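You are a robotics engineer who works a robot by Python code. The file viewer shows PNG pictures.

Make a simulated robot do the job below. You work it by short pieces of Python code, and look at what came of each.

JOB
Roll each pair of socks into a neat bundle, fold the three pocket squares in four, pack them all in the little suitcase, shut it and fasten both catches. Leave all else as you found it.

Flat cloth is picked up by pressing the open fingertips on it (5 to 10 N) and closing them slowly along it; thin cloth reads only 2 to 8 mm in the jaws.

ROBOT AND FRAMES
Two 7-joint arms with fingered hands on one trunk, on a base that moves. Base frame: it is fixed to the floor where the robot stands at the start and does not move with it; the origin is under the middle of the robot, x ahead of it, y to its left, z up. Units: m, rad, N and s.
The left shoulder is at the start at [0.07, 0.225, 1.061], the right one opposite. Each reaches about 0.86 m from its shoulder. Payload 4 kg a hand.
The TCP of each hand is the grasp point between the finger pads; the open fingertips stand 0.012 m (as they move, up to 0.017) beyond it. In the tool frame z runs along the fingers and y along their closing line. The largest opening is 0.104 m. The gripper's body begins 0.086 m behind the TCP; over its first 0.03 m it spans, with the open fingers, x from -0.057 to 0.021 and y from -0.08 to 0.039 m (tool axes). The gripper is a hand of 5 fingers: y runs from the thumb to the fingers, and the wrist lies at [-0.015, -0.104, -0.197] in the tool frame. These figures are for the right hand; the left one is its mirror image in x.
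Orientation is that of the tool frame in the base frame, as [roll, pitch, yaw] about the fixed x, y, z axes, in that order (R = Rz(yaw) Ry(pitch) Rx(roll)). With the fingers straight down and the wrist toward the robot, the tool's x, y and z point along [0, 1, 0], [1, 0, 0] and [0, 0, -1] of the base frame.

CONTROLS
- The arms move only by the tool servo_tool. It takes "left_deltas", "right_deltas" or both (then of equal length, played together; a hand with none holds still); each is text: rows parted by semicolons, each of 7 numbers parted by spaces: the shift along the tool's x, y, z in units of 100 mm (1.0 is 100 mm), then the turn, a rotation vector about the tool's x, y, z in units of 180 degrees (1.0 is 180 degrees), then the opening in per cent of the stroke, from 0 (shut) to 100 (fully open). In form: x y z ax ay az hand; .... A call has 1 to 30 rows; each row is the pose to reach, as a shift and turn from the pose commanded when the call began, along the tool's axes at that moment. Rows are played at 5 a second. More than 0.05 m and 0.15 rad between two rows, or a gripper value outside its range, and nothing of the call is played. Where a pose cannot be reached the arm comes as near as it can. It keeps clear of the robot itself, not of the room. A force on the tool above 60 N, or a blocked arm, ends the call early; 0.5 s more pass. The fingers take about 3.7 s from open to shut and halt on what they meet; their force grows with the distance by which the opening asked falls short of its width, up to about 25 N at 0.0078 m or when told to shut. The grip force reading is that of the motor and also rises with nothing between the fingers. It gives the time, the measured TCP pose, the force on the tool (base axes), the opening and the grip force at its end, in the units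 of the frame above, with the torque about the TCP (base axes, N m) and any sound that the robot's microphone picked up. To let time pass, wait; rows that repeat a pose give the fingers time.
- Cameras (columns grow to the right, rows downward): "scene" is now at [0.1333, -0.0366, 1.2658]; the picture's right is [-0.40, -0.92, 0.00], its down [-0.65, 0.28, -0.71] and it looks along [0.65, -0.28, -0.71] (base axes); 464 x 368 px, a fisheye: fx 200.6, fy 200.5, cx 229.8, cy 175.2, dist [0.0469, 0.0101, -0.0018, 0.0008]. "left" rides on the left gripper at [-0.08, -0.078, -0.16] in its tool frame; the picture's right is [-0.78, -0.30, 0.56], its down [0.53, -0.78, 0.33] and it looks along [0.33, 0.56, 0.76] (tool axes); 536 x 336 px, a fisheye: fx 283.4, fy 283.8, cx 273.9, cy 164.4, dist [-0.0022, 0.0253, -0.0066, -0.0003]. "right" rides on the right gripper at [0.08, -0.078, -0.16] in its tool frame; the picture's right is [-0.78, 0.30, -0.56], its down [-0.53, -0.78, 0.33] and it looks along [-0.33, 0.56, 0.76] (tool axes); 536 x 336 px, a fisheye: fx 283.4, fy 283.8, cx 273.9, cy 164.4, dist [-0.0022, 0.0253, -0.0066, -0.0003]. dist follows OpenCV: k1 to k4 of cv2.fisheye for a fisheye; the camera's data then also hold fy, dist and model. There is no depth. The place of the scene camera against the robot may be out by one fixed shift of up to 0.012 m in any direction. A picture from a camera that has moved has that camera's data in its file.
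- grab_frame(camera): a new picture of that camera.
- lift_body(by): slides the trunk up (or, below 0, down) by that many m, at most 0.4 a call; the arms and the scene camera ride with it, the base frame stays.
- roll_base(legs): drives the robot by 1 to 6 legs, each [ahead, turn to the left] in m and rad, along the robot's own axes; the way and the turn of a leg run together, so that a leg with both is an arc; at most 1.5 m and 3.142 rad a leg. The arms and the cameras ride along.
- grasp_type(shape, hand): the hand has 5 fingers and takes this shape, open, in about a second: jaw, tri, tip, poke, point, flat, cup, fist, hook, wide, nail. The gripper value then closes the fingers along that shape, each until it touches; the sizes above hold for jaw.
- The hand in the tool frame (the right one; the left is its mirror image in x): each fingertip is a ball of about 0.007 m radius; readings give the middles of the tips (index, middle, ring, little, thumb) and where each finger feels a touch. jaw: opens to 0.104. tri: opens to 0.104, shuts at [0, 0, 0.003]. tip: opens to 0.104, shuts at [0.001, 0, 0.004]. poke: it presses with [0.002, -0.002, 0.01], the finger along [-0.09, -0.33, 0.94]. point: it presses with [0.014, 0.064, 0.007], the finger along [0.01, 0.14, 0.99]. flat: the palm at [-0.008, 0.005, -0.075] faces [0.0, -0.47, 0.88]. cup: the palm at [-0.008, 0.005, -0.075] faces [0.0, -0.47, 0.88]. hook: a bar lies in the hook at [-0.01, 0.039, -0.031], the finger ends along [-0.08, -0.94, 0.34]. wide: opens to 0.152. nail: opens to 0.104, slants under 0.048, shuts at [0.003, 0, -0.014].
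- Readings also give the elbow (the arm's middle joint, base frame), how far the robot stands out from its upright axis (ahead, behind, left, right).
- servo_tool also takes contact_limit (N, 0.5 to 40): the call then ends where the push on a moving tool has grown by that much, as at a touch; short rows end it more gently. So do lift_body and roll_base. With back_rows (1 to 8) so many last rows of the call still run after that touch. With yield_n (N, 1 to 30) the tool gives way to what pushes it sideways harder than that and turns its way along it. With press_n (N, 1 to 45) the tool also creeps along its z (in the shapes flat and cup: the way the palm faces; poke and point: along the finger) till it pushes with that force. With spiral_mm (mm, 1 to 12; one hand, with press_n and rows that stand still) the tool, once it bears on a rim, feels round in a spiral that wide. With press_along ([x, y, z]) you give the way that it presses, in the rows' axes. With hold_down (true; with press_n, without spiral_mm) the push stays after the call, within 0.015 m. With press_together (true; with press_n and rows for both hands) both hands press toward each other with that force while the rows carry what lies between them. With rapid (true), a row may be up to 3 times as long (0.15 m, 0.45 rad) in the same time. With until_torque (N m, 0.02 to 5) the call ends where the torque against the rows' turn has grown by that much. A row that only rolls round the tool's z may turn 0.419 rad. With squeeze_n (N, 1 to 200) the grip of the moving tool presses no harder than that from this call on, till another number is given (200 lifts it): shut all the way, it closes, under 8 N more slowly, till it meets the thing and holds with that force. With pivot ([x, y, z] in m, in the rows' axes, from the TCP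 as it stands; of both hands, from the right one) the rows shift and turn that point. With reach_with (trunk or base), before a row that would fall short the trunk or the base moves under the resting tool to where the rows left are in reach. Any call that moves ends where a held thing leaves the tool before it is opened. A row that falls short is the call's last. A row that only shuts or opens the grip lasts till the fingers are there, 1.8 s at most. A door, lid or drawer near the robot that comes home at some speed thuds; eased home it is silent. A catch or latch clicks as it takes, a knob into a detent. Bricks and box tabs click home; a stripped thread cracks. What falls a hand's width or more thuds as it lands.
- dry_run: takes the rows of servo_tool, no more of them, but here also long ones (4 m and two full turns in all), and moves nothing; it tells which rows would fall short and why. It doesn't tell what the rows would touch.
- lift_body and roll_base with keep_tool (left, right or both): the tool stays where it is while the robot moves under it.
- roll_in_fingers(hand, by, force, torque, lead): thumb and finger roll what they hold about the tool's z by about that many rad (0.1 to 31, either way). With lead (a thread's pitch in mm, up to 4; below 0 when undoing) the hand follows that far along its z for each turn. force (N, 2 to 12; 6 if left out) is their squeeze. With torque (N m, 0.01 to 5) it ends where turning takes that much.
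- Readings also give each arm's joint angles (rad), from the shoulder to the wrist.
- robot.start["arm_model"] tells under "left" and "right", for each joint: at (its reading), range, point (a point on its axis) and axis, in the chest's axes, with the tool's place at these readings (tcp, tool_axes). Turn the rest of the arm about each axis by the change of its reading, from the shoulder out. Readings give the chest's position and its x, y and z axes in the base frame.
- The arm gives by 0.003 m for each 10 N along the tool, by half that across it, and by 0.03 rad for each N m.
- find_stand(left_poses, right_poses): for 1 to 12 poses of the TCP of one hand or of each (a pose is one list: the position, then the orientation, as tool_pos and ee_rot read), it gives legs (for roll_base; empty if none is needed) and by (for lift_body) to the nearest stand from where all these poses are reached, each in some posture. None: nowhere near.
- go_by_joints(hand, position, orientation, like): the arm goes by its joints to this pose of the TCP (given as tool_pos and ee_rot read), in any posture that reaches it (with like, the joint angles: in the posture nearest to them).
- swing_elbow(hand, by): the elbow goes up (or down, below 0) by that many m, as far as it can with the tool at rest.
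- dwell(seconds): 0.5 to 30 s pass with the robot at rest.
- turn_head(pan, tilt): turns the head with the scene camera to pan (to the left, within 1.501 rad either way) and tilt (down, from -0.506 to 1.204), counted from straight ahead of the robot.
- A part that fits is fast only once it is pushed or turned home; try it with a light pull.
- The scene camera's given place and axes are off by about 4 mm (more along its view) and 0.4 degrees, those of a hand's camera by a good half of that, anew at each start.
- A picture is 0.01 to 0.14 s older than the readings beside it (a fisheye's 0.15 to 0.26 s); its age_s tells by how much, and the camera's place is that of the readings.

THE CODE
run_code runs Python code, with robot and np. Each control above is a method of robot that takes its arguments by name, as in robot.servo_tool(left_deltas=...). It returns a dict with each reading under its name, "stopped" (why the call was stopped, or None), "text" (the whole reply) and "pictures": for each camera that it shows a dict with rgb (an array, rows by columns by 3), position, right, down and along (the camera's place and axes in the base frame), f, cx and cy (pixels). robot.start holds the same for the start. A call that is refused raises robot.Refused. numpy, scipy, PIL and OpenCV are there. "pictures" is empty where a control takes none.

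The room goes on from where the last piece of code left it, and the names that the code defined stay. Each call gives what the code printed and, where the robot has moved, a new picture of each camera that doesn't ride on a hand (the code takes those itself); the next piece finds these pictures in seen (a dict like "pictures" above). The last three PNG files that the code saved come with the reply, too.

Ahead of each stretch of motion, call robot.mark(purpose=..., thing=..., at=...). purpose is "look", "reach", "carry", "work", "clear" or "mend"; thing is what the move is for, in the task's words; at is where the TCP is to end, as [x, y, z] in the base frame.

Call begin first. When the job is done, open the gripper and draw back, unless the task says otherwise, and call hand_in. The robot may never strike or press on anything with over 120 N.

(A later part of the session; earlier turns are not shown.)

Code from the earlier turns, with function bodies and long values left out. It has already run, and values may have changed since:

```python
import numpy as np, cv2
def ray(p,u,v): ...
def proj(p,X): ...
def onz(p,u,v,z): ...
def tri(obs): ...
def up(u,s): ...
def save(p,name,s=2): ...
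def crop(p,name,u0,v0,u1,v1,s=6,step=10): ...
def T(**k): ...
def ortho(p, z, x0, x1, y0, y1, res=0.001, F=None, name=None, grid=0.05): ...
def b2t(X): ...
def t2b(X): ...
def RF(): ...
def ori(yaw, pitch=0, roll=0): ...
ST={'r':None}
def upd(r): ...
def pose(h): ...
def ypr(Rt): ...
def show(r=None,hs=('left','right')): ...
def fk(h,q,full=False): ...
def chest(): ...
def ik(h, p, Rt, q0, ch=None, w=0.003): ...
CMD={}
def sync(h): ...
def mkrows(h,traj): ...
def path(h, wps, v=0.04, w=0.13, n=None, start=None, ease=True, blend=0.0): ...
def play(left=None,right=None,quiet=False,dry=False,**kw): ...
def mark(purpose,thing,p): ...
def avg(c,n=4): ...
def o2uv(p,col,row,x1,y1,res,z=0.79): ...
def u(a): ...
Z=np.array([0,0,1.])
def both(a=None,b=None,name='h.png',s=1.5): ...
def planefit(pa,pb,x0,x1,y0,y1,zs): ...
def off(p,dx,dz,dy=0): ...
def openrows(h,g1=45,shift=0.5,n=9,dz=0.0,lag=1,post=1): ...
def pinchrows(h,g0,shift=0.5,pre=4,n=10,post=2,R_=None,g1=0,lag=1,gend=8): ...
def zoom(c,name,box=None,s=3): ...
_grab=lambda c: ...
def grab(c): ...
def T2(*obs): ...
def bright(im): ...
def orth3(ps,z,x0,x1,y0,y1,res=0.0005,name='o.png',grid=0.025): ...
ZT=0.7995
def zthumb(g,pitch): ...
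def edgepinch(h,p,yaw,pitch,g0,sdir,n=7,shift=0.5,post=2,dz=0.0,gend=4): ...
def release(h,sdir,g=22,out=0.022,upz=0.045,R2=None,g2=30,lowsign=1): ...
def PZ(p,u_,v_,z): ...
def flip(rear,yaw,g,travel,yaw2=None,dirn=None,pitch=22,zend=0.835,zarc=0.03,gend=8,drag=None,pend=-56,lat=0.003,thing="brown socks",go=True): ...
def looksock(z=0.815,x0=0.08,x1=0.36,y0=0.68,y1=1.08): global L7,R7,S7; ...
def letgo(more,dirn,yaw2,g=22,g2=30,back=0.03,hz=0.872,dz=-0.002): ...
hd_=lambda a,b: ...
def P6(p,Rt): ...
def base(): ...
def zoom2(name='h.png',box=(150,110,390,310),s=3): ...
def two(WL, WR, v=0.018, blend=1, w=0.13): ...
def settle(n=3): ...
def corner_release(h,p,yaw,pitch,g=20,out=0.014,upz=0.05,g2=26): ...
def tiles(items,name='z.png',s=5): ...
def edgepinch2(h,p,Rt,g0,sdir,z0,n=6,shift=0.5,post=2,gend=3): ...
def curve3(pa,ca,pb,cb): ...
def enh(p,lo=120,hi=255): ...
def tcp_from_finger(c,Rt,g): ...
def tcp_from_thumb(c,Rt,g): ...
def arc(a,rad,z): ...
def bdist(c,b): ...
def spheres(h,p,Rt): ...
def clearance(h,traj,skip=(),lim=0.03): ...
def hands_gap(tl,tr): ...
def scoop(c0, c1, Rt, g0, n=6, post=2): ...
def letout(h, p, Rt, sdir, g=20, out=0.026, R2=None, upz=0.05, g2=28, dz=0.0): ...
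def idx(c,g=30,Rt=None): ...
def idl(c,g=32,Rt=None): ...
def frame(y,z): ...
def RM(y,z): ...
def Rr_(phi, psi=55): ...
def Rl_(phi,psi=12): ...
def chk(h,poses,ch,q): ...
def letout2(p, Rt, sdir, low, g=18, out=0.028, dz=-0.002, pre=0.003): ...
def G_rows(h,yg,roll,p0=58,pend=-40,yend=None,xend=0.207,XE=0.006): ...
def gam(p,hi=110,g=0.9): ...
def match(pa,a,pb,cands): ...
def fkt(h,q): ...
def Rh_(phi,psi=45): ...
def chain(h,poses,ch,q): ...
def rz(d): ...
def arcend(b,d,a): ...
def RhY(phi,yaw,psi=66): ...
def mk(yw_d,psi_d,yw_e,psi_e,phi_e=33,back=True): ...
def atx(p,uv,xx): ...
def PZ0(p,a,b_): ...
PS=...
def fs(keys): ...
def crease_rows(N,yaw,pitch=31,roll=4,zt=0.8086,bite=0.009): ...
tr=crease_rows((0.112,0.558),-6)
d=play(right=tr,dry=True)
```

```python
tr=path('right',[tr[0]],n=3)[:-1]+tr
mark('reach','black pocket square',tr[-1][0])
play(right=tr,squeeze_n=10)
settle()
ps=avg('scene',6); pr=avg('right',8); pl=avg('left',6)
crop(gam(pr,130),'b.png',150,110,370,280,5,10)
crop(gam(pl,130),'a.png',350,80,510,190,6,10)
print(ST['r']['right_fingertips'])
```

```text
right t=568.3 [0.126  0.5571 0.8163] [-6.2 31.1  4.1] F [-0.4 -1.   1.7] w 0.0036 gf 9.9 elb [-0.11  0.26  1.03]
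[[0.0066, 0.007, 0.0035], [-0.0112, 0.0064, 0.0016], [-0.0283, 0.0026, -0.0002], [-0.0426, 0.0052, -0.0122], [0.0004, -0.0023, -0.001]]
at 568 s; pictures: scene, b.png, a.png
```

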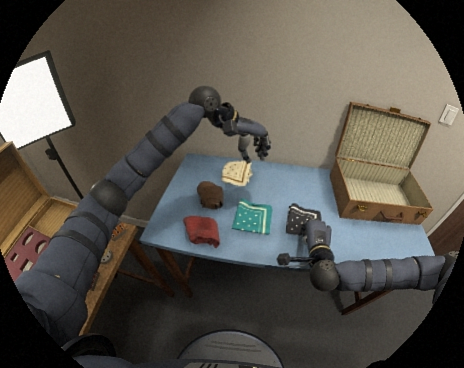

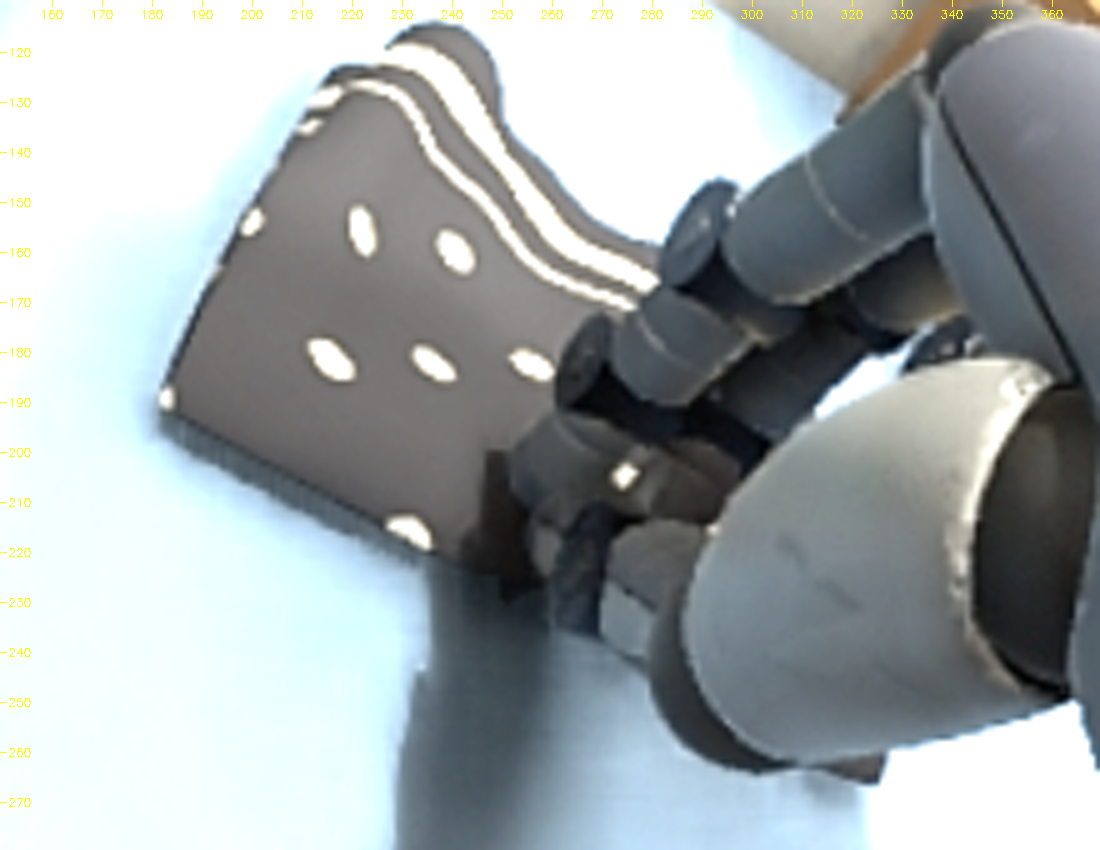

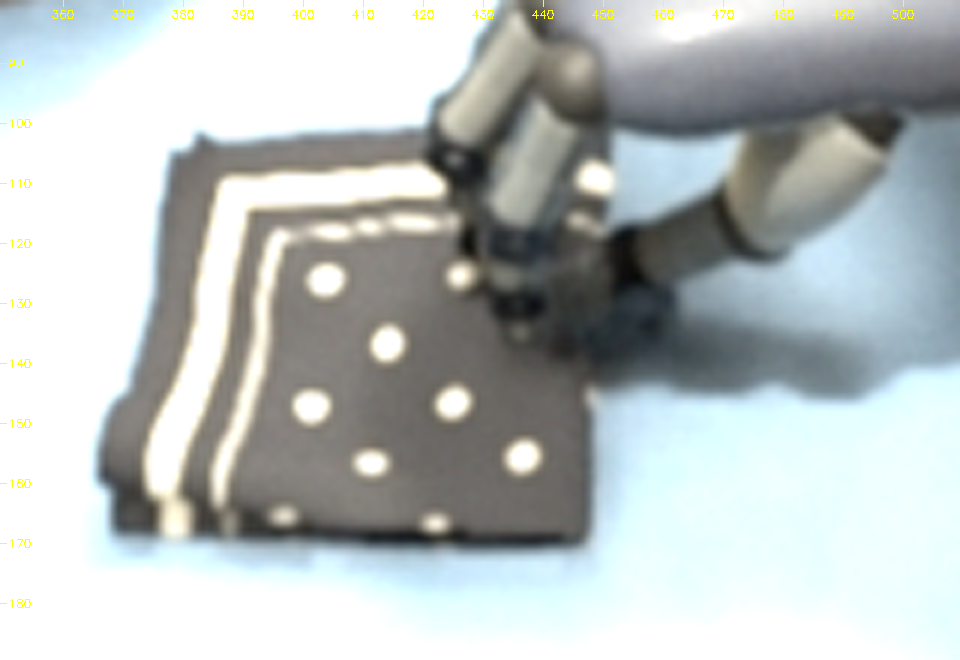

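```python
pr=avg('right',14); pl=avg('left',14)
crop(gam(pr,60),'b.png',215,180,305,250,12,10)
crop(gam(pl,70),'a.png',415,105,480,160,14,10)
```

```text
at 568 s; pictures: b.png, a.png
```

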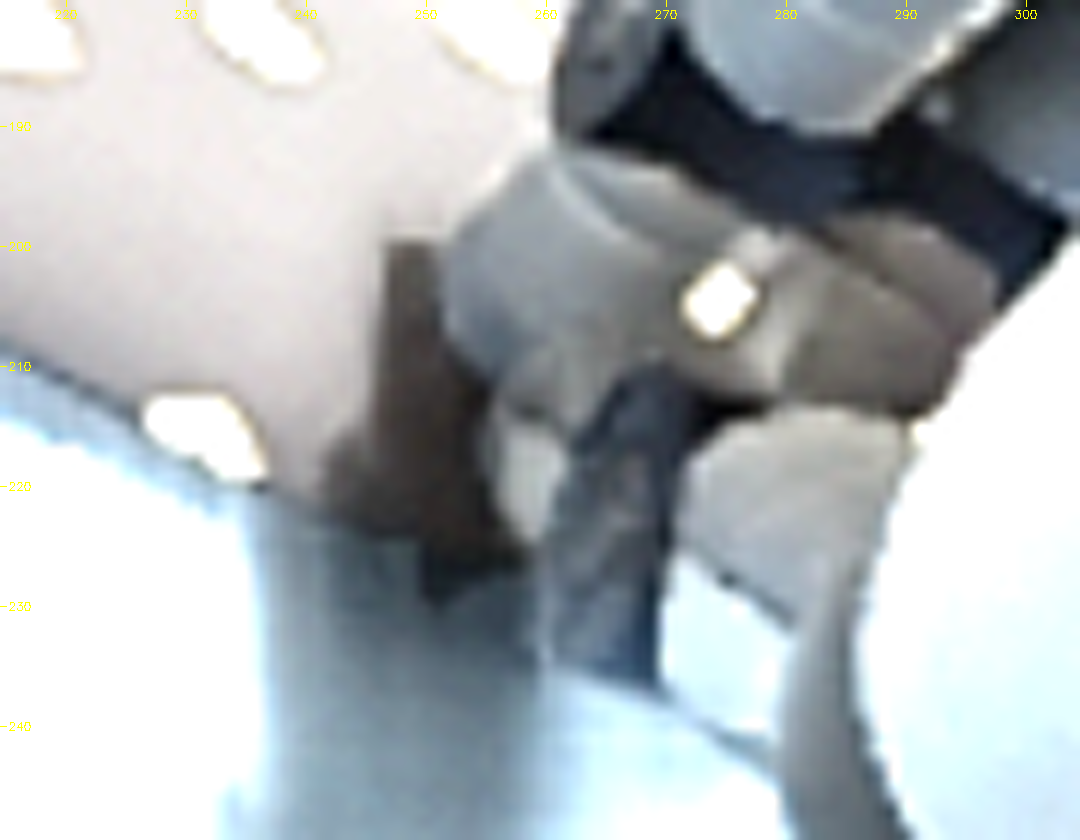

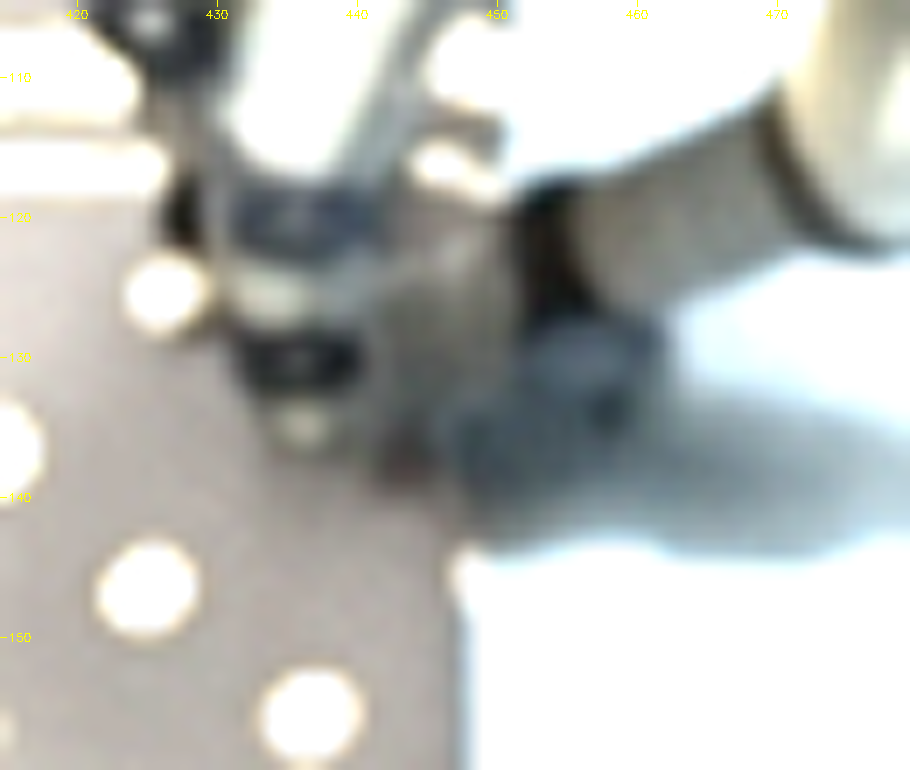

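```python
orth3([gam(pl,160),gam(pr,160)],0.805,0.05,0.30,0.45,0.67,res=0.0005)
N=np.array([0.113,0.558,0.]); yaw=-6; Rp=ori(yaw,3,-3); g0=27
pT=tcp_from_thumb(N-u(yaw)*0.012+Z*(ZT+0.007+0.004),Rp,g0)
p0,R0_,_=CMD['right'][0],CMD['right'][1],0
W=[(p0+[0,0,0.012],ori(-6,26,3),8),(pT+[0,0,0.016],ori(yaw,10,-1),22),(pT,Rp,g0)]
tr=path('right',W,n=7,blend=1)
for a in tr: print(a[0].round(4),ypr(a[1]).round(0),round(a[2]))
mark('mend','black pocket square',pT)
play(right=tr)
print(ST['r']['right_fingertips'])
pr=avg('right',8); pl=avg('left',6)
crop(gam(pr,130),'b.png',150,110,370,280,5,10)
crop(gam(pl,130),'a.png',350,80,510,190,6,10)
```

```text
[0.1262 0.5563 0.8225] [-6. 28.  4.] 4
[0.1255 0.5565 0.8262] [-6. 24.  2.] 10
[0.1247 0.5567 0.8292] [-6. 19.  1.] 14
[0.1238 0.5569 0.829 ] [-6. 14.  0.] 18
[0.1232 0.557  0.8258] [-6. 10. -1.] 22
[0.1228 0.5571 0.8194] [-6.  5. -2.] 26
[0.1228 0.5571 0.8146] [-6.  3. -3.] 27
right t=570.2 [0.1224 0.5582 0.8148] [-6.   3.  -2.8] F [ 0.2 -0.7  1.4] w 0.0262 gf 0.1 elb [-0.08  0.27  1.06]
[[0.0055, 0.0213, 0.0042], [-0.0106, 0.021, 0.004], [-0.028, 0.022, -0.0005], [-0.0424, 0.0227, -0.0125], [-0.0002, -0.0211, 0.0029]]
at 570 s; pictures: scene, o.png, b.png, a.png
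```

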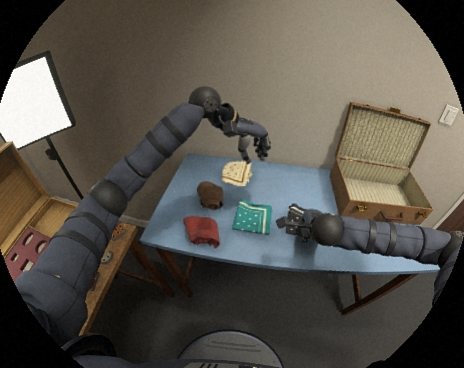

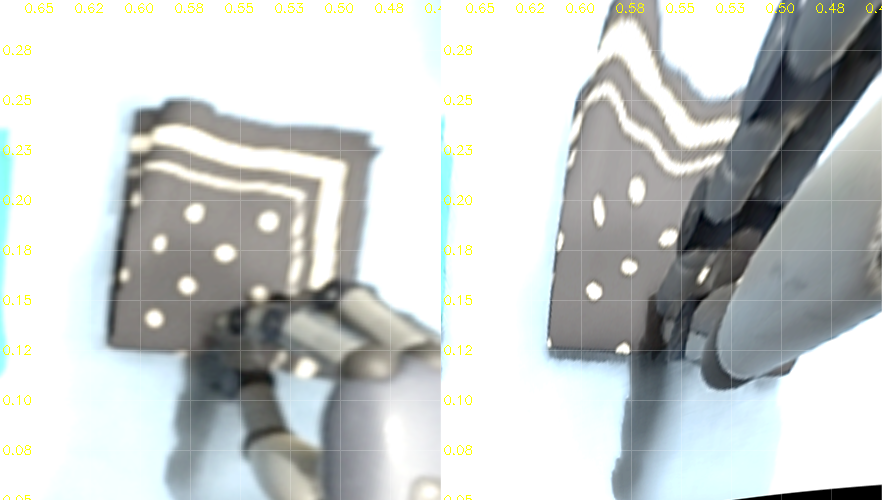

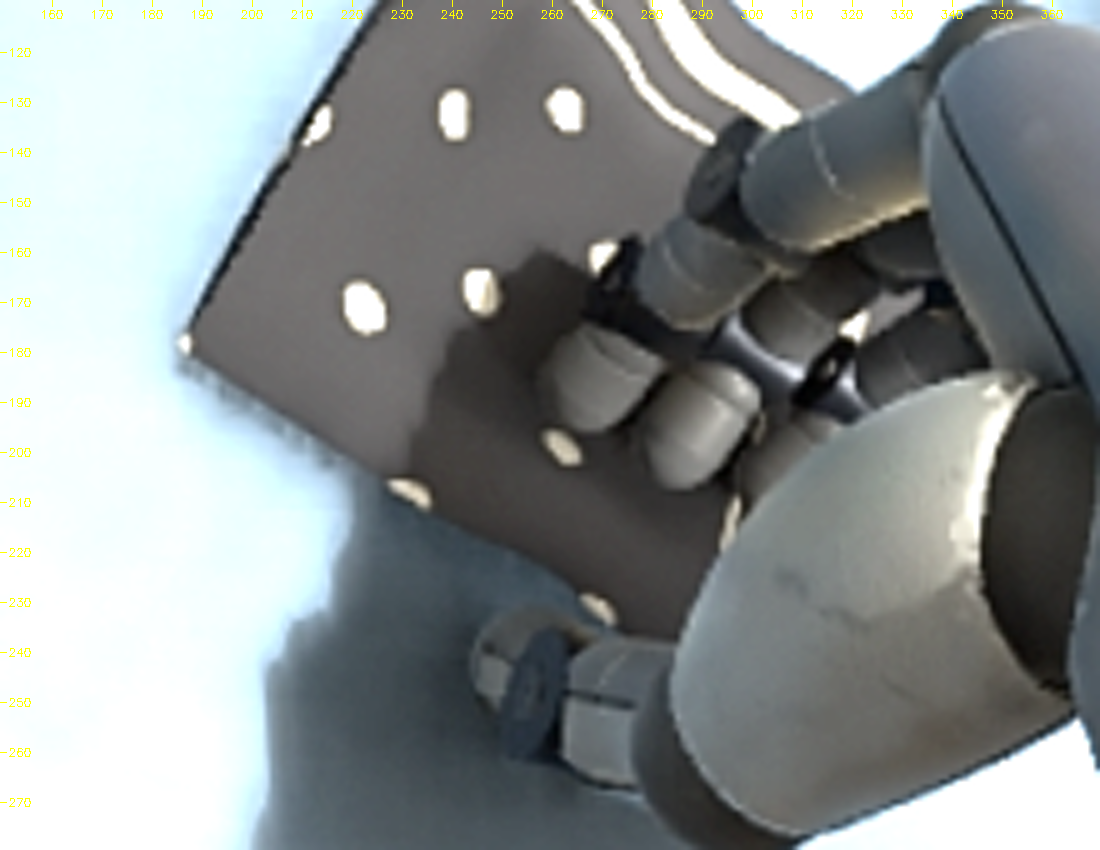

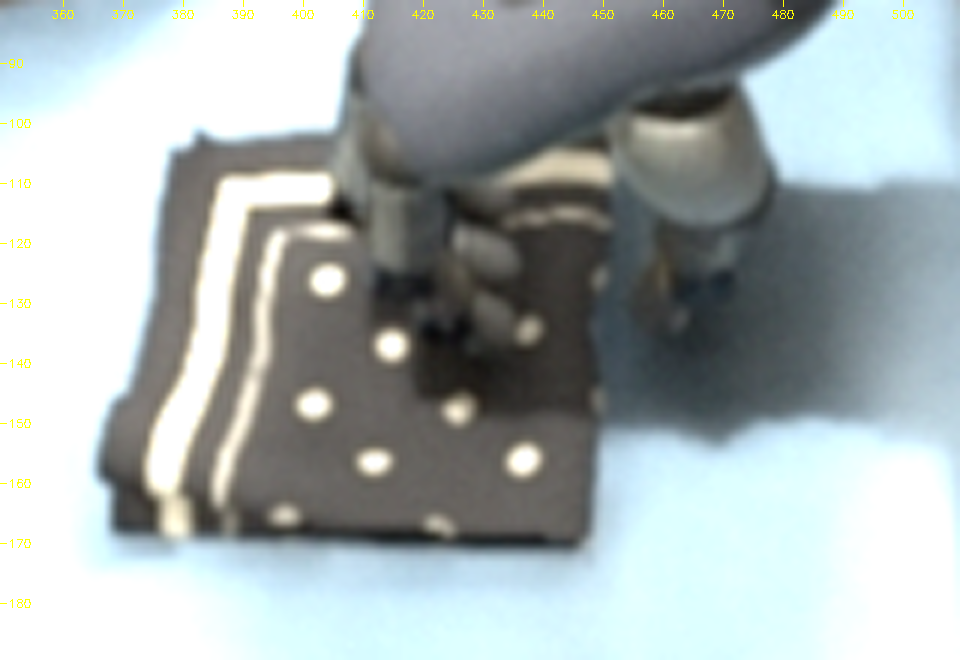

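```python
def sweep_rows(p,Rt,g0,yaw,pre=4,step=3.5,post=3,shift=0.5):
    rows=[(p,Rt,g0)]*pre; g=g0; gl=g0
    while g>0:
        gl=g; g=max(0,g-step)
        rows.append((p+u(yaw)*shift*0.104*(g0-0.5*(g+gl))/100,Rt,g))
    rows+=[(p+u(yaw)*shift*0.104*g0/100,Rt,0)]*post
    return rows
p0=CMD['right'][0]+u(yaw)*0.005-Z*0.002
tr=sweep_rows(p0,Rp,27,yaw)
mark('reach','black pocket square',tr[-1][0])
play(right=tr,press_n=6,squeeze_n=10)
print(ST['r']['text'][-500:])
print(CMD['right'][0])
pr=avg('right',8); pl=avg('left',6)
crop(gam(pr,110),'b.png',150,110,370,280,5,10)
crop(gam(pl,130),'a.png',350,80,510,190,6,10)
```

```text
right t=573.9 [0.1414 0.5568 0.8128] [-6.   3.3 -2.8] F [-0.4  0.   7.6] w 0.0074 gf 10.4 elb [-0.08  0.28  1.06]
0007, -0.003, -0.0012]]
right_joint angles: [1.23, 0.841, -1.627, 2.03, 0.508, -1.358, 1.515]
right_elbow: [0.322, 0.117, 1.064]
right joints allow a turn about the tool's z of: [1.745, -4.014]
trunk travel left (down, up): [-0.637, 0.303]
robot x, y, heading: [0.1784, 0.6402, -0.298]
stands out: [0.68, 0.27, 0.39, 0.52]
chest position: [0.1785, 0.6404, 1.1433]
chest axes: [[0.9559, -0.2937, 0.0005], [0.2937, 0.9559, -0.0003], [-0.0003, 0.0005, 1.0]]
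head pan, tilt: [0.12, 0.719]
stops so far: 2
[0.14139104 0.55676224 0.8128    ]
at 574 s; pictures: scene, b.png, a.png
```

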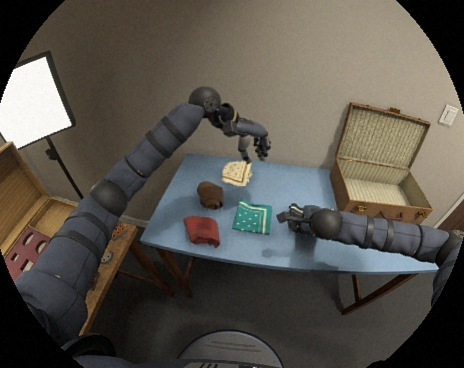

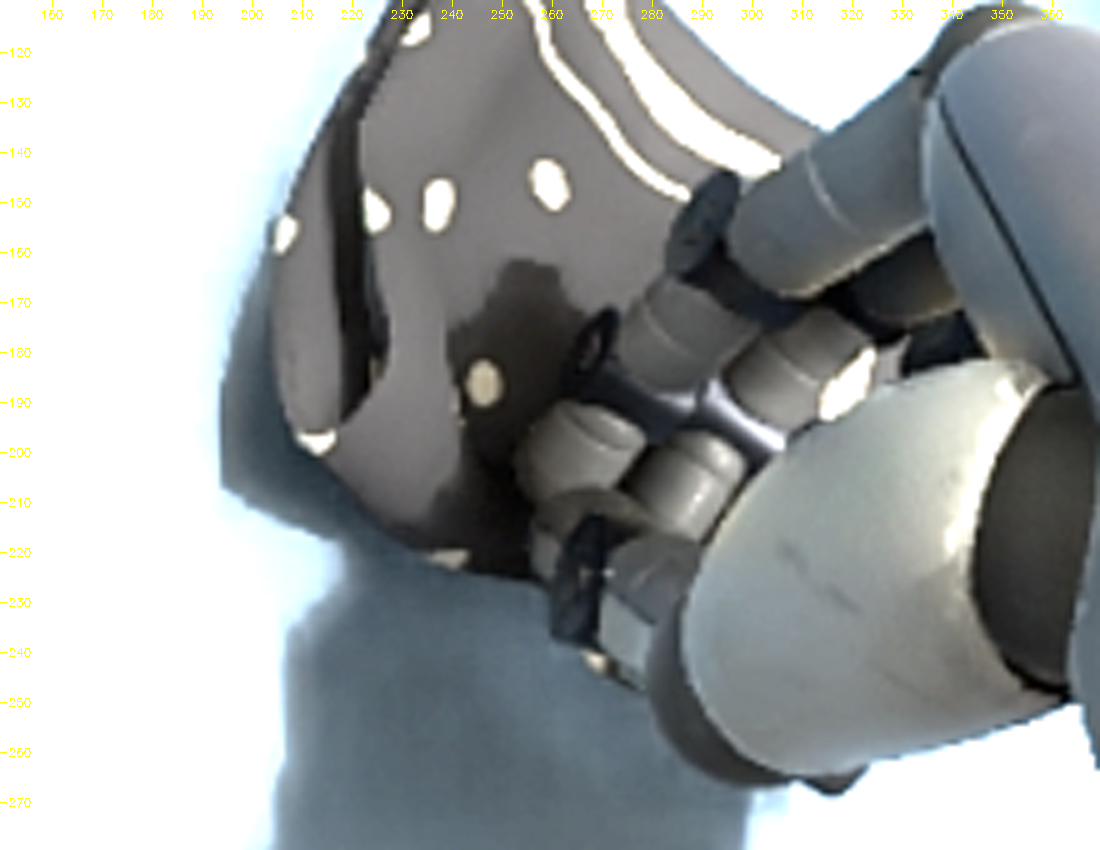

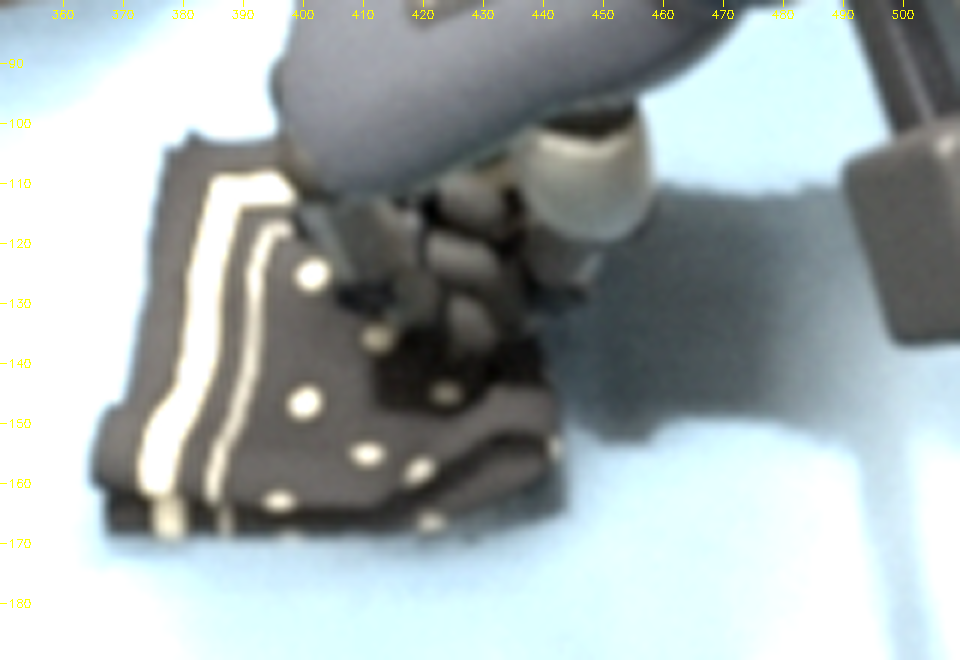

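```python
sync('right')
p0=CMD['right'][0]
W=[(p0+[0.003,0,0.025],ori(-6,8,-3),0),(np.array([0.165,0.55,0.895]),ori(-4,8,0),0),(np.array([0.19,0.545,0.965]),ori(10,0,0),0)]
tr=path('right',W,v=0.018,blend=1)
mark('carry','black pocket square',W[-1][0])
play(right=tr)
settle()
ps=avg('scene',6); pr=avg('right',8); pl=avg('left',6)
both(gam(pl,140),gam(pr,140))
```

```text
STOPPED: stopped in row 4 (right hand): the held thing left the tool; the commanded pose is now the measured one
right t=574.9 [0.1514 0.5533 0.854 ] [-5.5  7.6 -2.3] F [-0.7 -0.6 -0.7] w 0.0 gf 1.7 elb [-0.08  0.27  1.08]
at 575 s; pictures: scene, h.png
```

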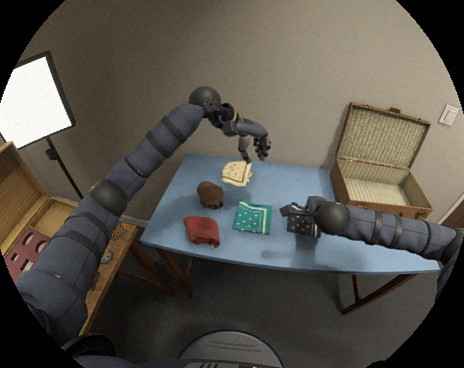

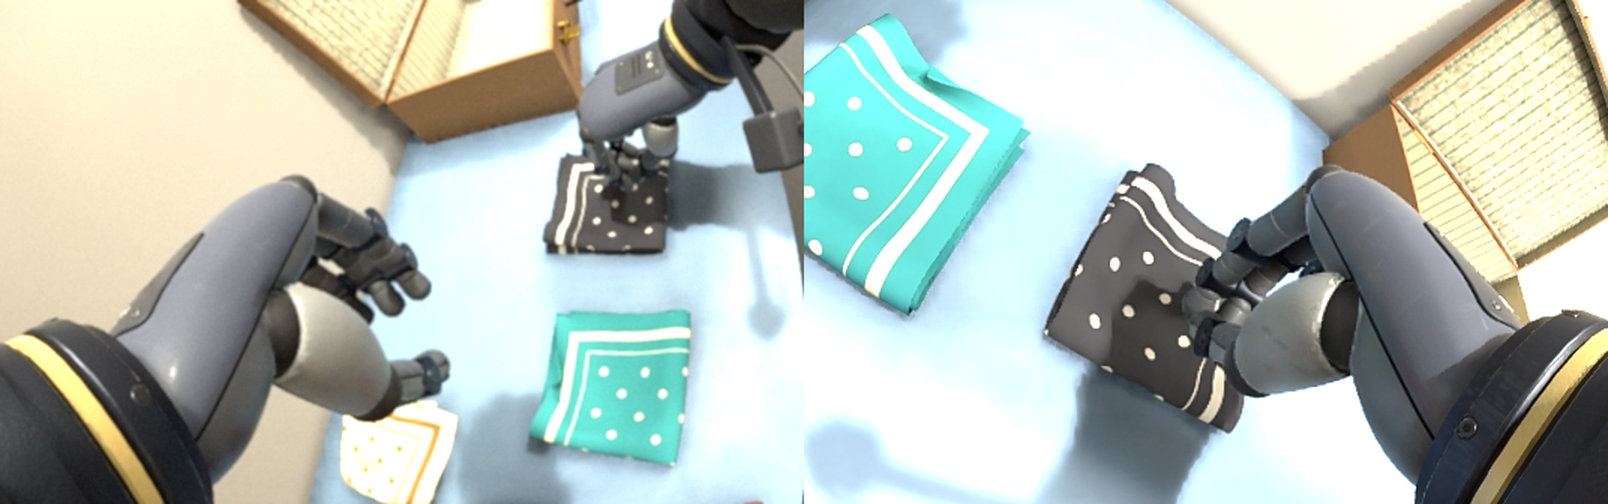

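```python
orth3([gam(pl,160),gam(pr,160)],0.805,0.05,0.30,0.45,0.67,res=0.0005)
T2((pl,443,166),(pr,161,223))
print(ST['r']['right_fingertips'])
```

```text
[0.1327 0.6116 0.8098] [0.0006 0.0006]
[[0.0053, 0.0065, 0.0047], [-0.0112, 0.0055, 0.004], [-0.0284, 0.0017, -0.0007], [-0.0428, 0.0014, -0.0116], [-0.0007, -0.0054, 0.0027]]
at 575 s; pictures: o.png
```

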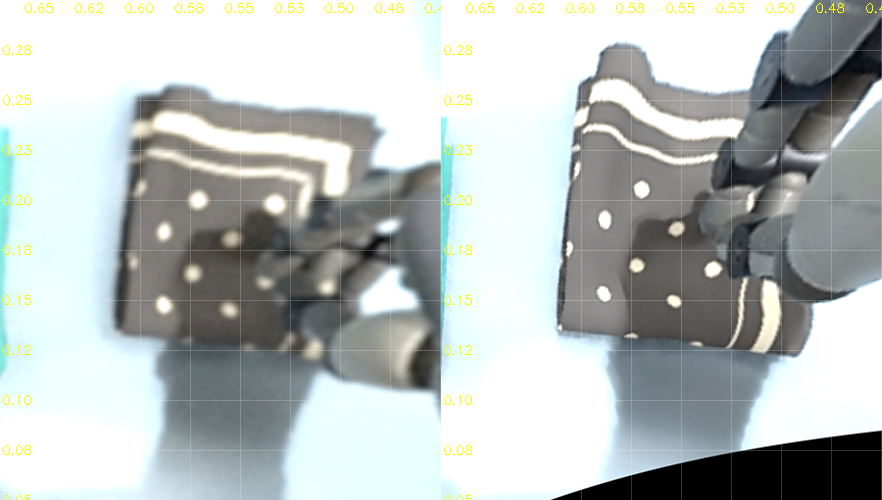

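```python
def ridge_rows(N,yaw,G=0.043,zs=ZT,dh=0.0052,pre=4,step=3.8,post=3,roll=0,pmax=15,out=0.011):
    N=np.array([N[0],N[1],0.]); d=u(yaw)
    g0=(G+out-0.0143)/0.104*100
    def one(ge,g):
        sep=max(0.0143+0.104*ge/100,0.021)
        pit=min(pmax,np.degrees(np.arcsin((dh+0.001)/sep)))
        Rt=ori(yaw,pit,roll)
        sep2=0.0143+0.104*ge/100
        cth=N+d*(G-sep2*np.cos(np.radians(pit)))+Z*(zs+0.007)
        return (tcp_from_thumb(cth,Rt,ge),Rt,g)
    rows=[one(g0,g0)]*pre; g=g0
    while g>0:
        gl=g; g=max(0,g-step); rows.append(one(max(0.5*(g+gl),6.0),g))
    rows+=[one(6.0,0)]*post
    return rows
rr=ridge_rows((0.128,0.552),-5)
for a in rr: print(a[0].round(4),ypr(a[1]).round(1),round(a[2],1))
pT,Rp,g0=rr[0]
tr=path('right',[(pT+[0,0,0.035],Rp,g0*0.6),(pT+[0,0,0.015],Rp,g0),(pT+[0,0,0.002],Rp,g0)],n=8,blend=1)
tr=[(p,R_,min(g0,5.4*(k+1))) for k,(p,R_,g) in enumerate(tr)]
mark('mend','black pocket square',pT)
play(right=tr)
print(ST['r']['right_fingertips'])
pr=avg('right',6)
crop(gam(pr,130),'b.png',150,110,370,300,5,10)
```

```text
[0.1446 0.5505 0.8127] [-5.   6.6 -0. ] 38.2
[0.1446 0.5505 0.8127] [-5.   6.6 -0. ] 38.2
[0.1446 0.5505 0.8127] [-5.   6.6 -0. ] 38.2
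[0.1446 0.5505 0.8127] [-5.   6.6 -0. ] 38.2
[0.1456 0.5505 0.8127] [-5.   6.8 -0. ] 34.4
[0.1475 0.5503 0.8127] [-5.   7.4 -0. ] 30.6
[0.1495 0.5501 0.8127] [-5.   8.1  0. ] 26.8
[0.1514 0.5499 0.8127] [-5.   8.9  0. ] 23.0
[0.1534 0.5498 0.8127] [-5.   9.9 -0. ] 19.2
[0.1553 0.5496 0.8127] [-5.  11.1 -0. ] 15.4
[0.1572 0.5494 0.8127] [-5.  12.6 -0. ] 11.6
[0.1592 0.5493 0.8127] [-5.  14.7  0. ] 7.8
[0.161  0.5491 0.8123] [-5. 15.  0.] 4.0
[0.161  0.5491 0.8123] [-5. 15.  0.] 0.2
[0.161  0.5491 0.8123] [-5. 15.  0.] 0
[0.161  0.5491 0.8123] [-5. 15.  0.] 0
[0.161  0.5491 0.8123] [-5. 15.  0.] 0
[0.161  0.5491 0.8123] [-5. 15.  0.] 0
right t=577.0 [0.1447 0.5506 0.8156] [-5.2  6.4 -0.3] F [ 0.6 -1.   2.9] w 0.0397 gf 0.1 elb [-0.09  0.26  1.06]
   right_touch [None, None, None, None, [0.0037, -0.0308, 0.0113]]
[[0.0063, 0.0271, 0.0047], [-0.0111, 0.0265, 0.0033], [-0.0281, 0.0269, 0.0], [-0.0422, 0.0295, -0.012], [-0.0004, -0.0283, 0.0029]]
at 577 s; pictures: scene, b.png
```

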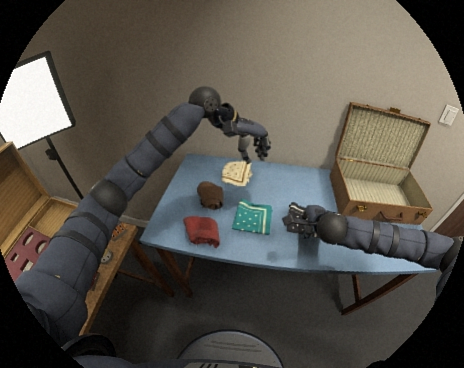

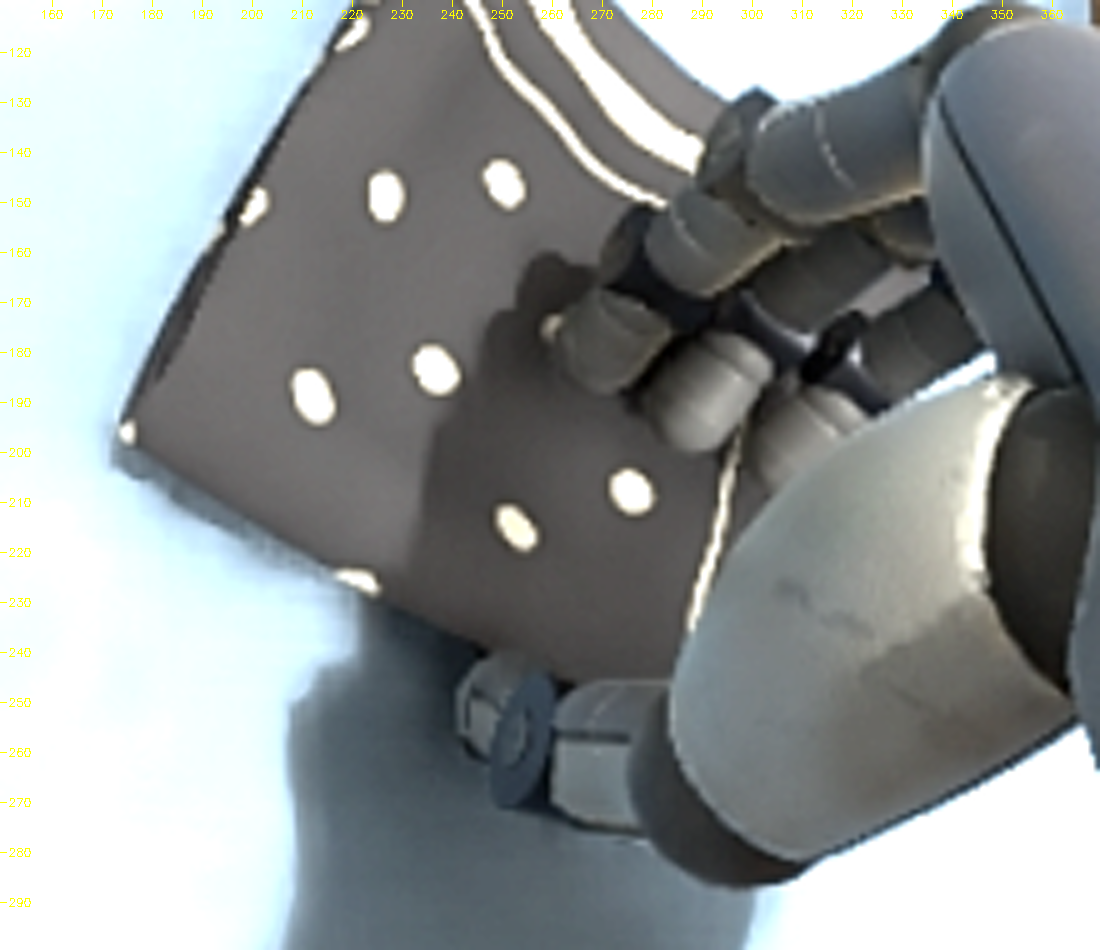

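```python
rr=ridge_rows((0.128,0.552),-5,zs=ZT+0.0015,dh=0.0040)
mark('reach','black pocket square',rr[-1][0])
play(right=rr,press_n=7,squeeze_n=14)
print(ST['r']['right_fingertips'])
pr=avg('right',8); pl=avg('left',6)
crop(gam(pr,110),'b.png',150,110,370,280,5,10)
crop(gam(pl,130),'a.png',350,80,510,190,6,10)
```

```text
right t=580.8 [0.162  0.5497 0.8116] [-5.  14.1 -0. ] F [-1.1 -1.   7.9] w 0.0101 gf 14.3 elb [-0.1   0.27  1.05]
   right_touch [None, None, None, None, [0.0051, -0.0061, 0.0102]]
[[0.0062, 0.0119, 0.0037], [-0.0117, 0.0123, 0.0024], [-0.0284, 0.0076, 0.0002], [-0.0431, 0.0102, -0.0122], [0.0011, -0.0048, 0.0013]]
at 581 s; pictures: scene, b.png, a.png
```

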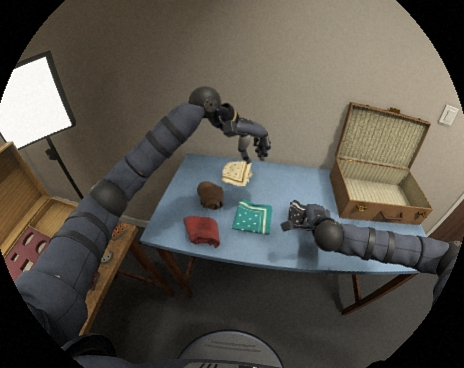

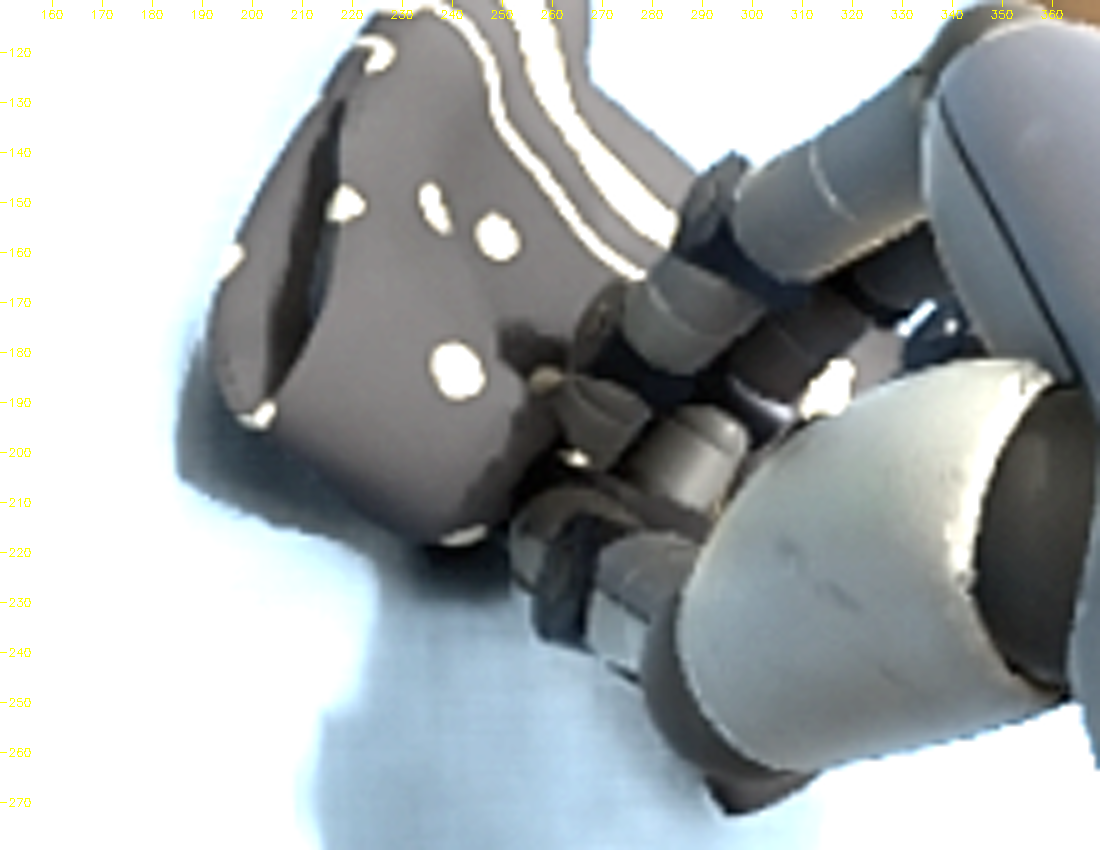

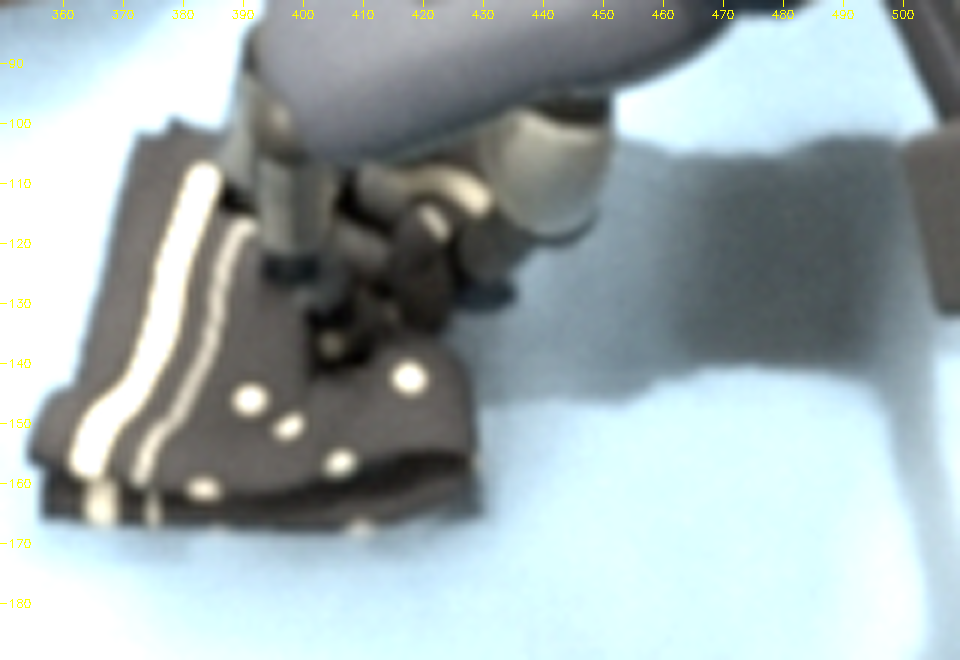

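```python
sync('right')
p0=CMD['right'][0]
W=[(p0+[0.003,0,0.025],ori(-5,14,0),0),(np.array([0.18,0.547,0.895]),ori(-4,10,0),0),(np.array([0.20,0.545,0.965]),ori(10,4,0),0)]
tr=path('right',W,v=0.018,blend=1)
mark('carry','black pocket square',W[-1][0])
play(right=tr)
settle()
ps=avg('scene',6); pr=avg('right',8); pl=avg('left',6)
both(gam(pl,140),gam(pr,140))
```

```text
right t=583.2 [0.2007 0.544  0.9614] [9.8 3.6 0.4] F [ 0.7  0.5 -1.3] w 0.0091 gf 13.9 elb [-0.09  0.25  1.13]
at 585 s; pictures: scene, h.png
```

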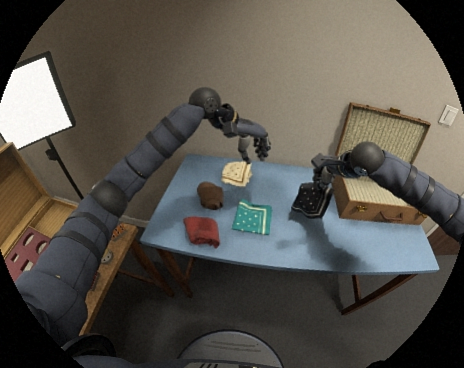

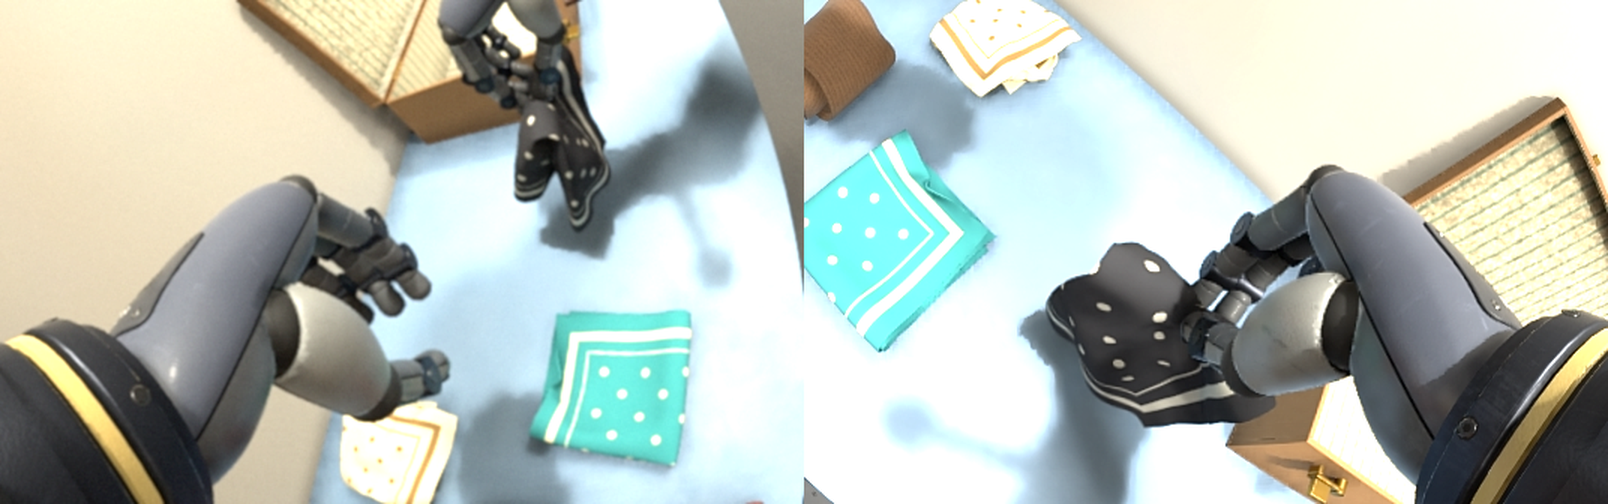

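```python
crop(gam(pl,110),'a.png',325,20,425,165,7,10)
crop(gam(pr,110),'b.png',150,150,330,295,6,10)
crop(gam(ps,110),'c.png',285,165,345,230,14,10)
```

```text
at 585 s; pictures: a.png, b.png, c.png
```

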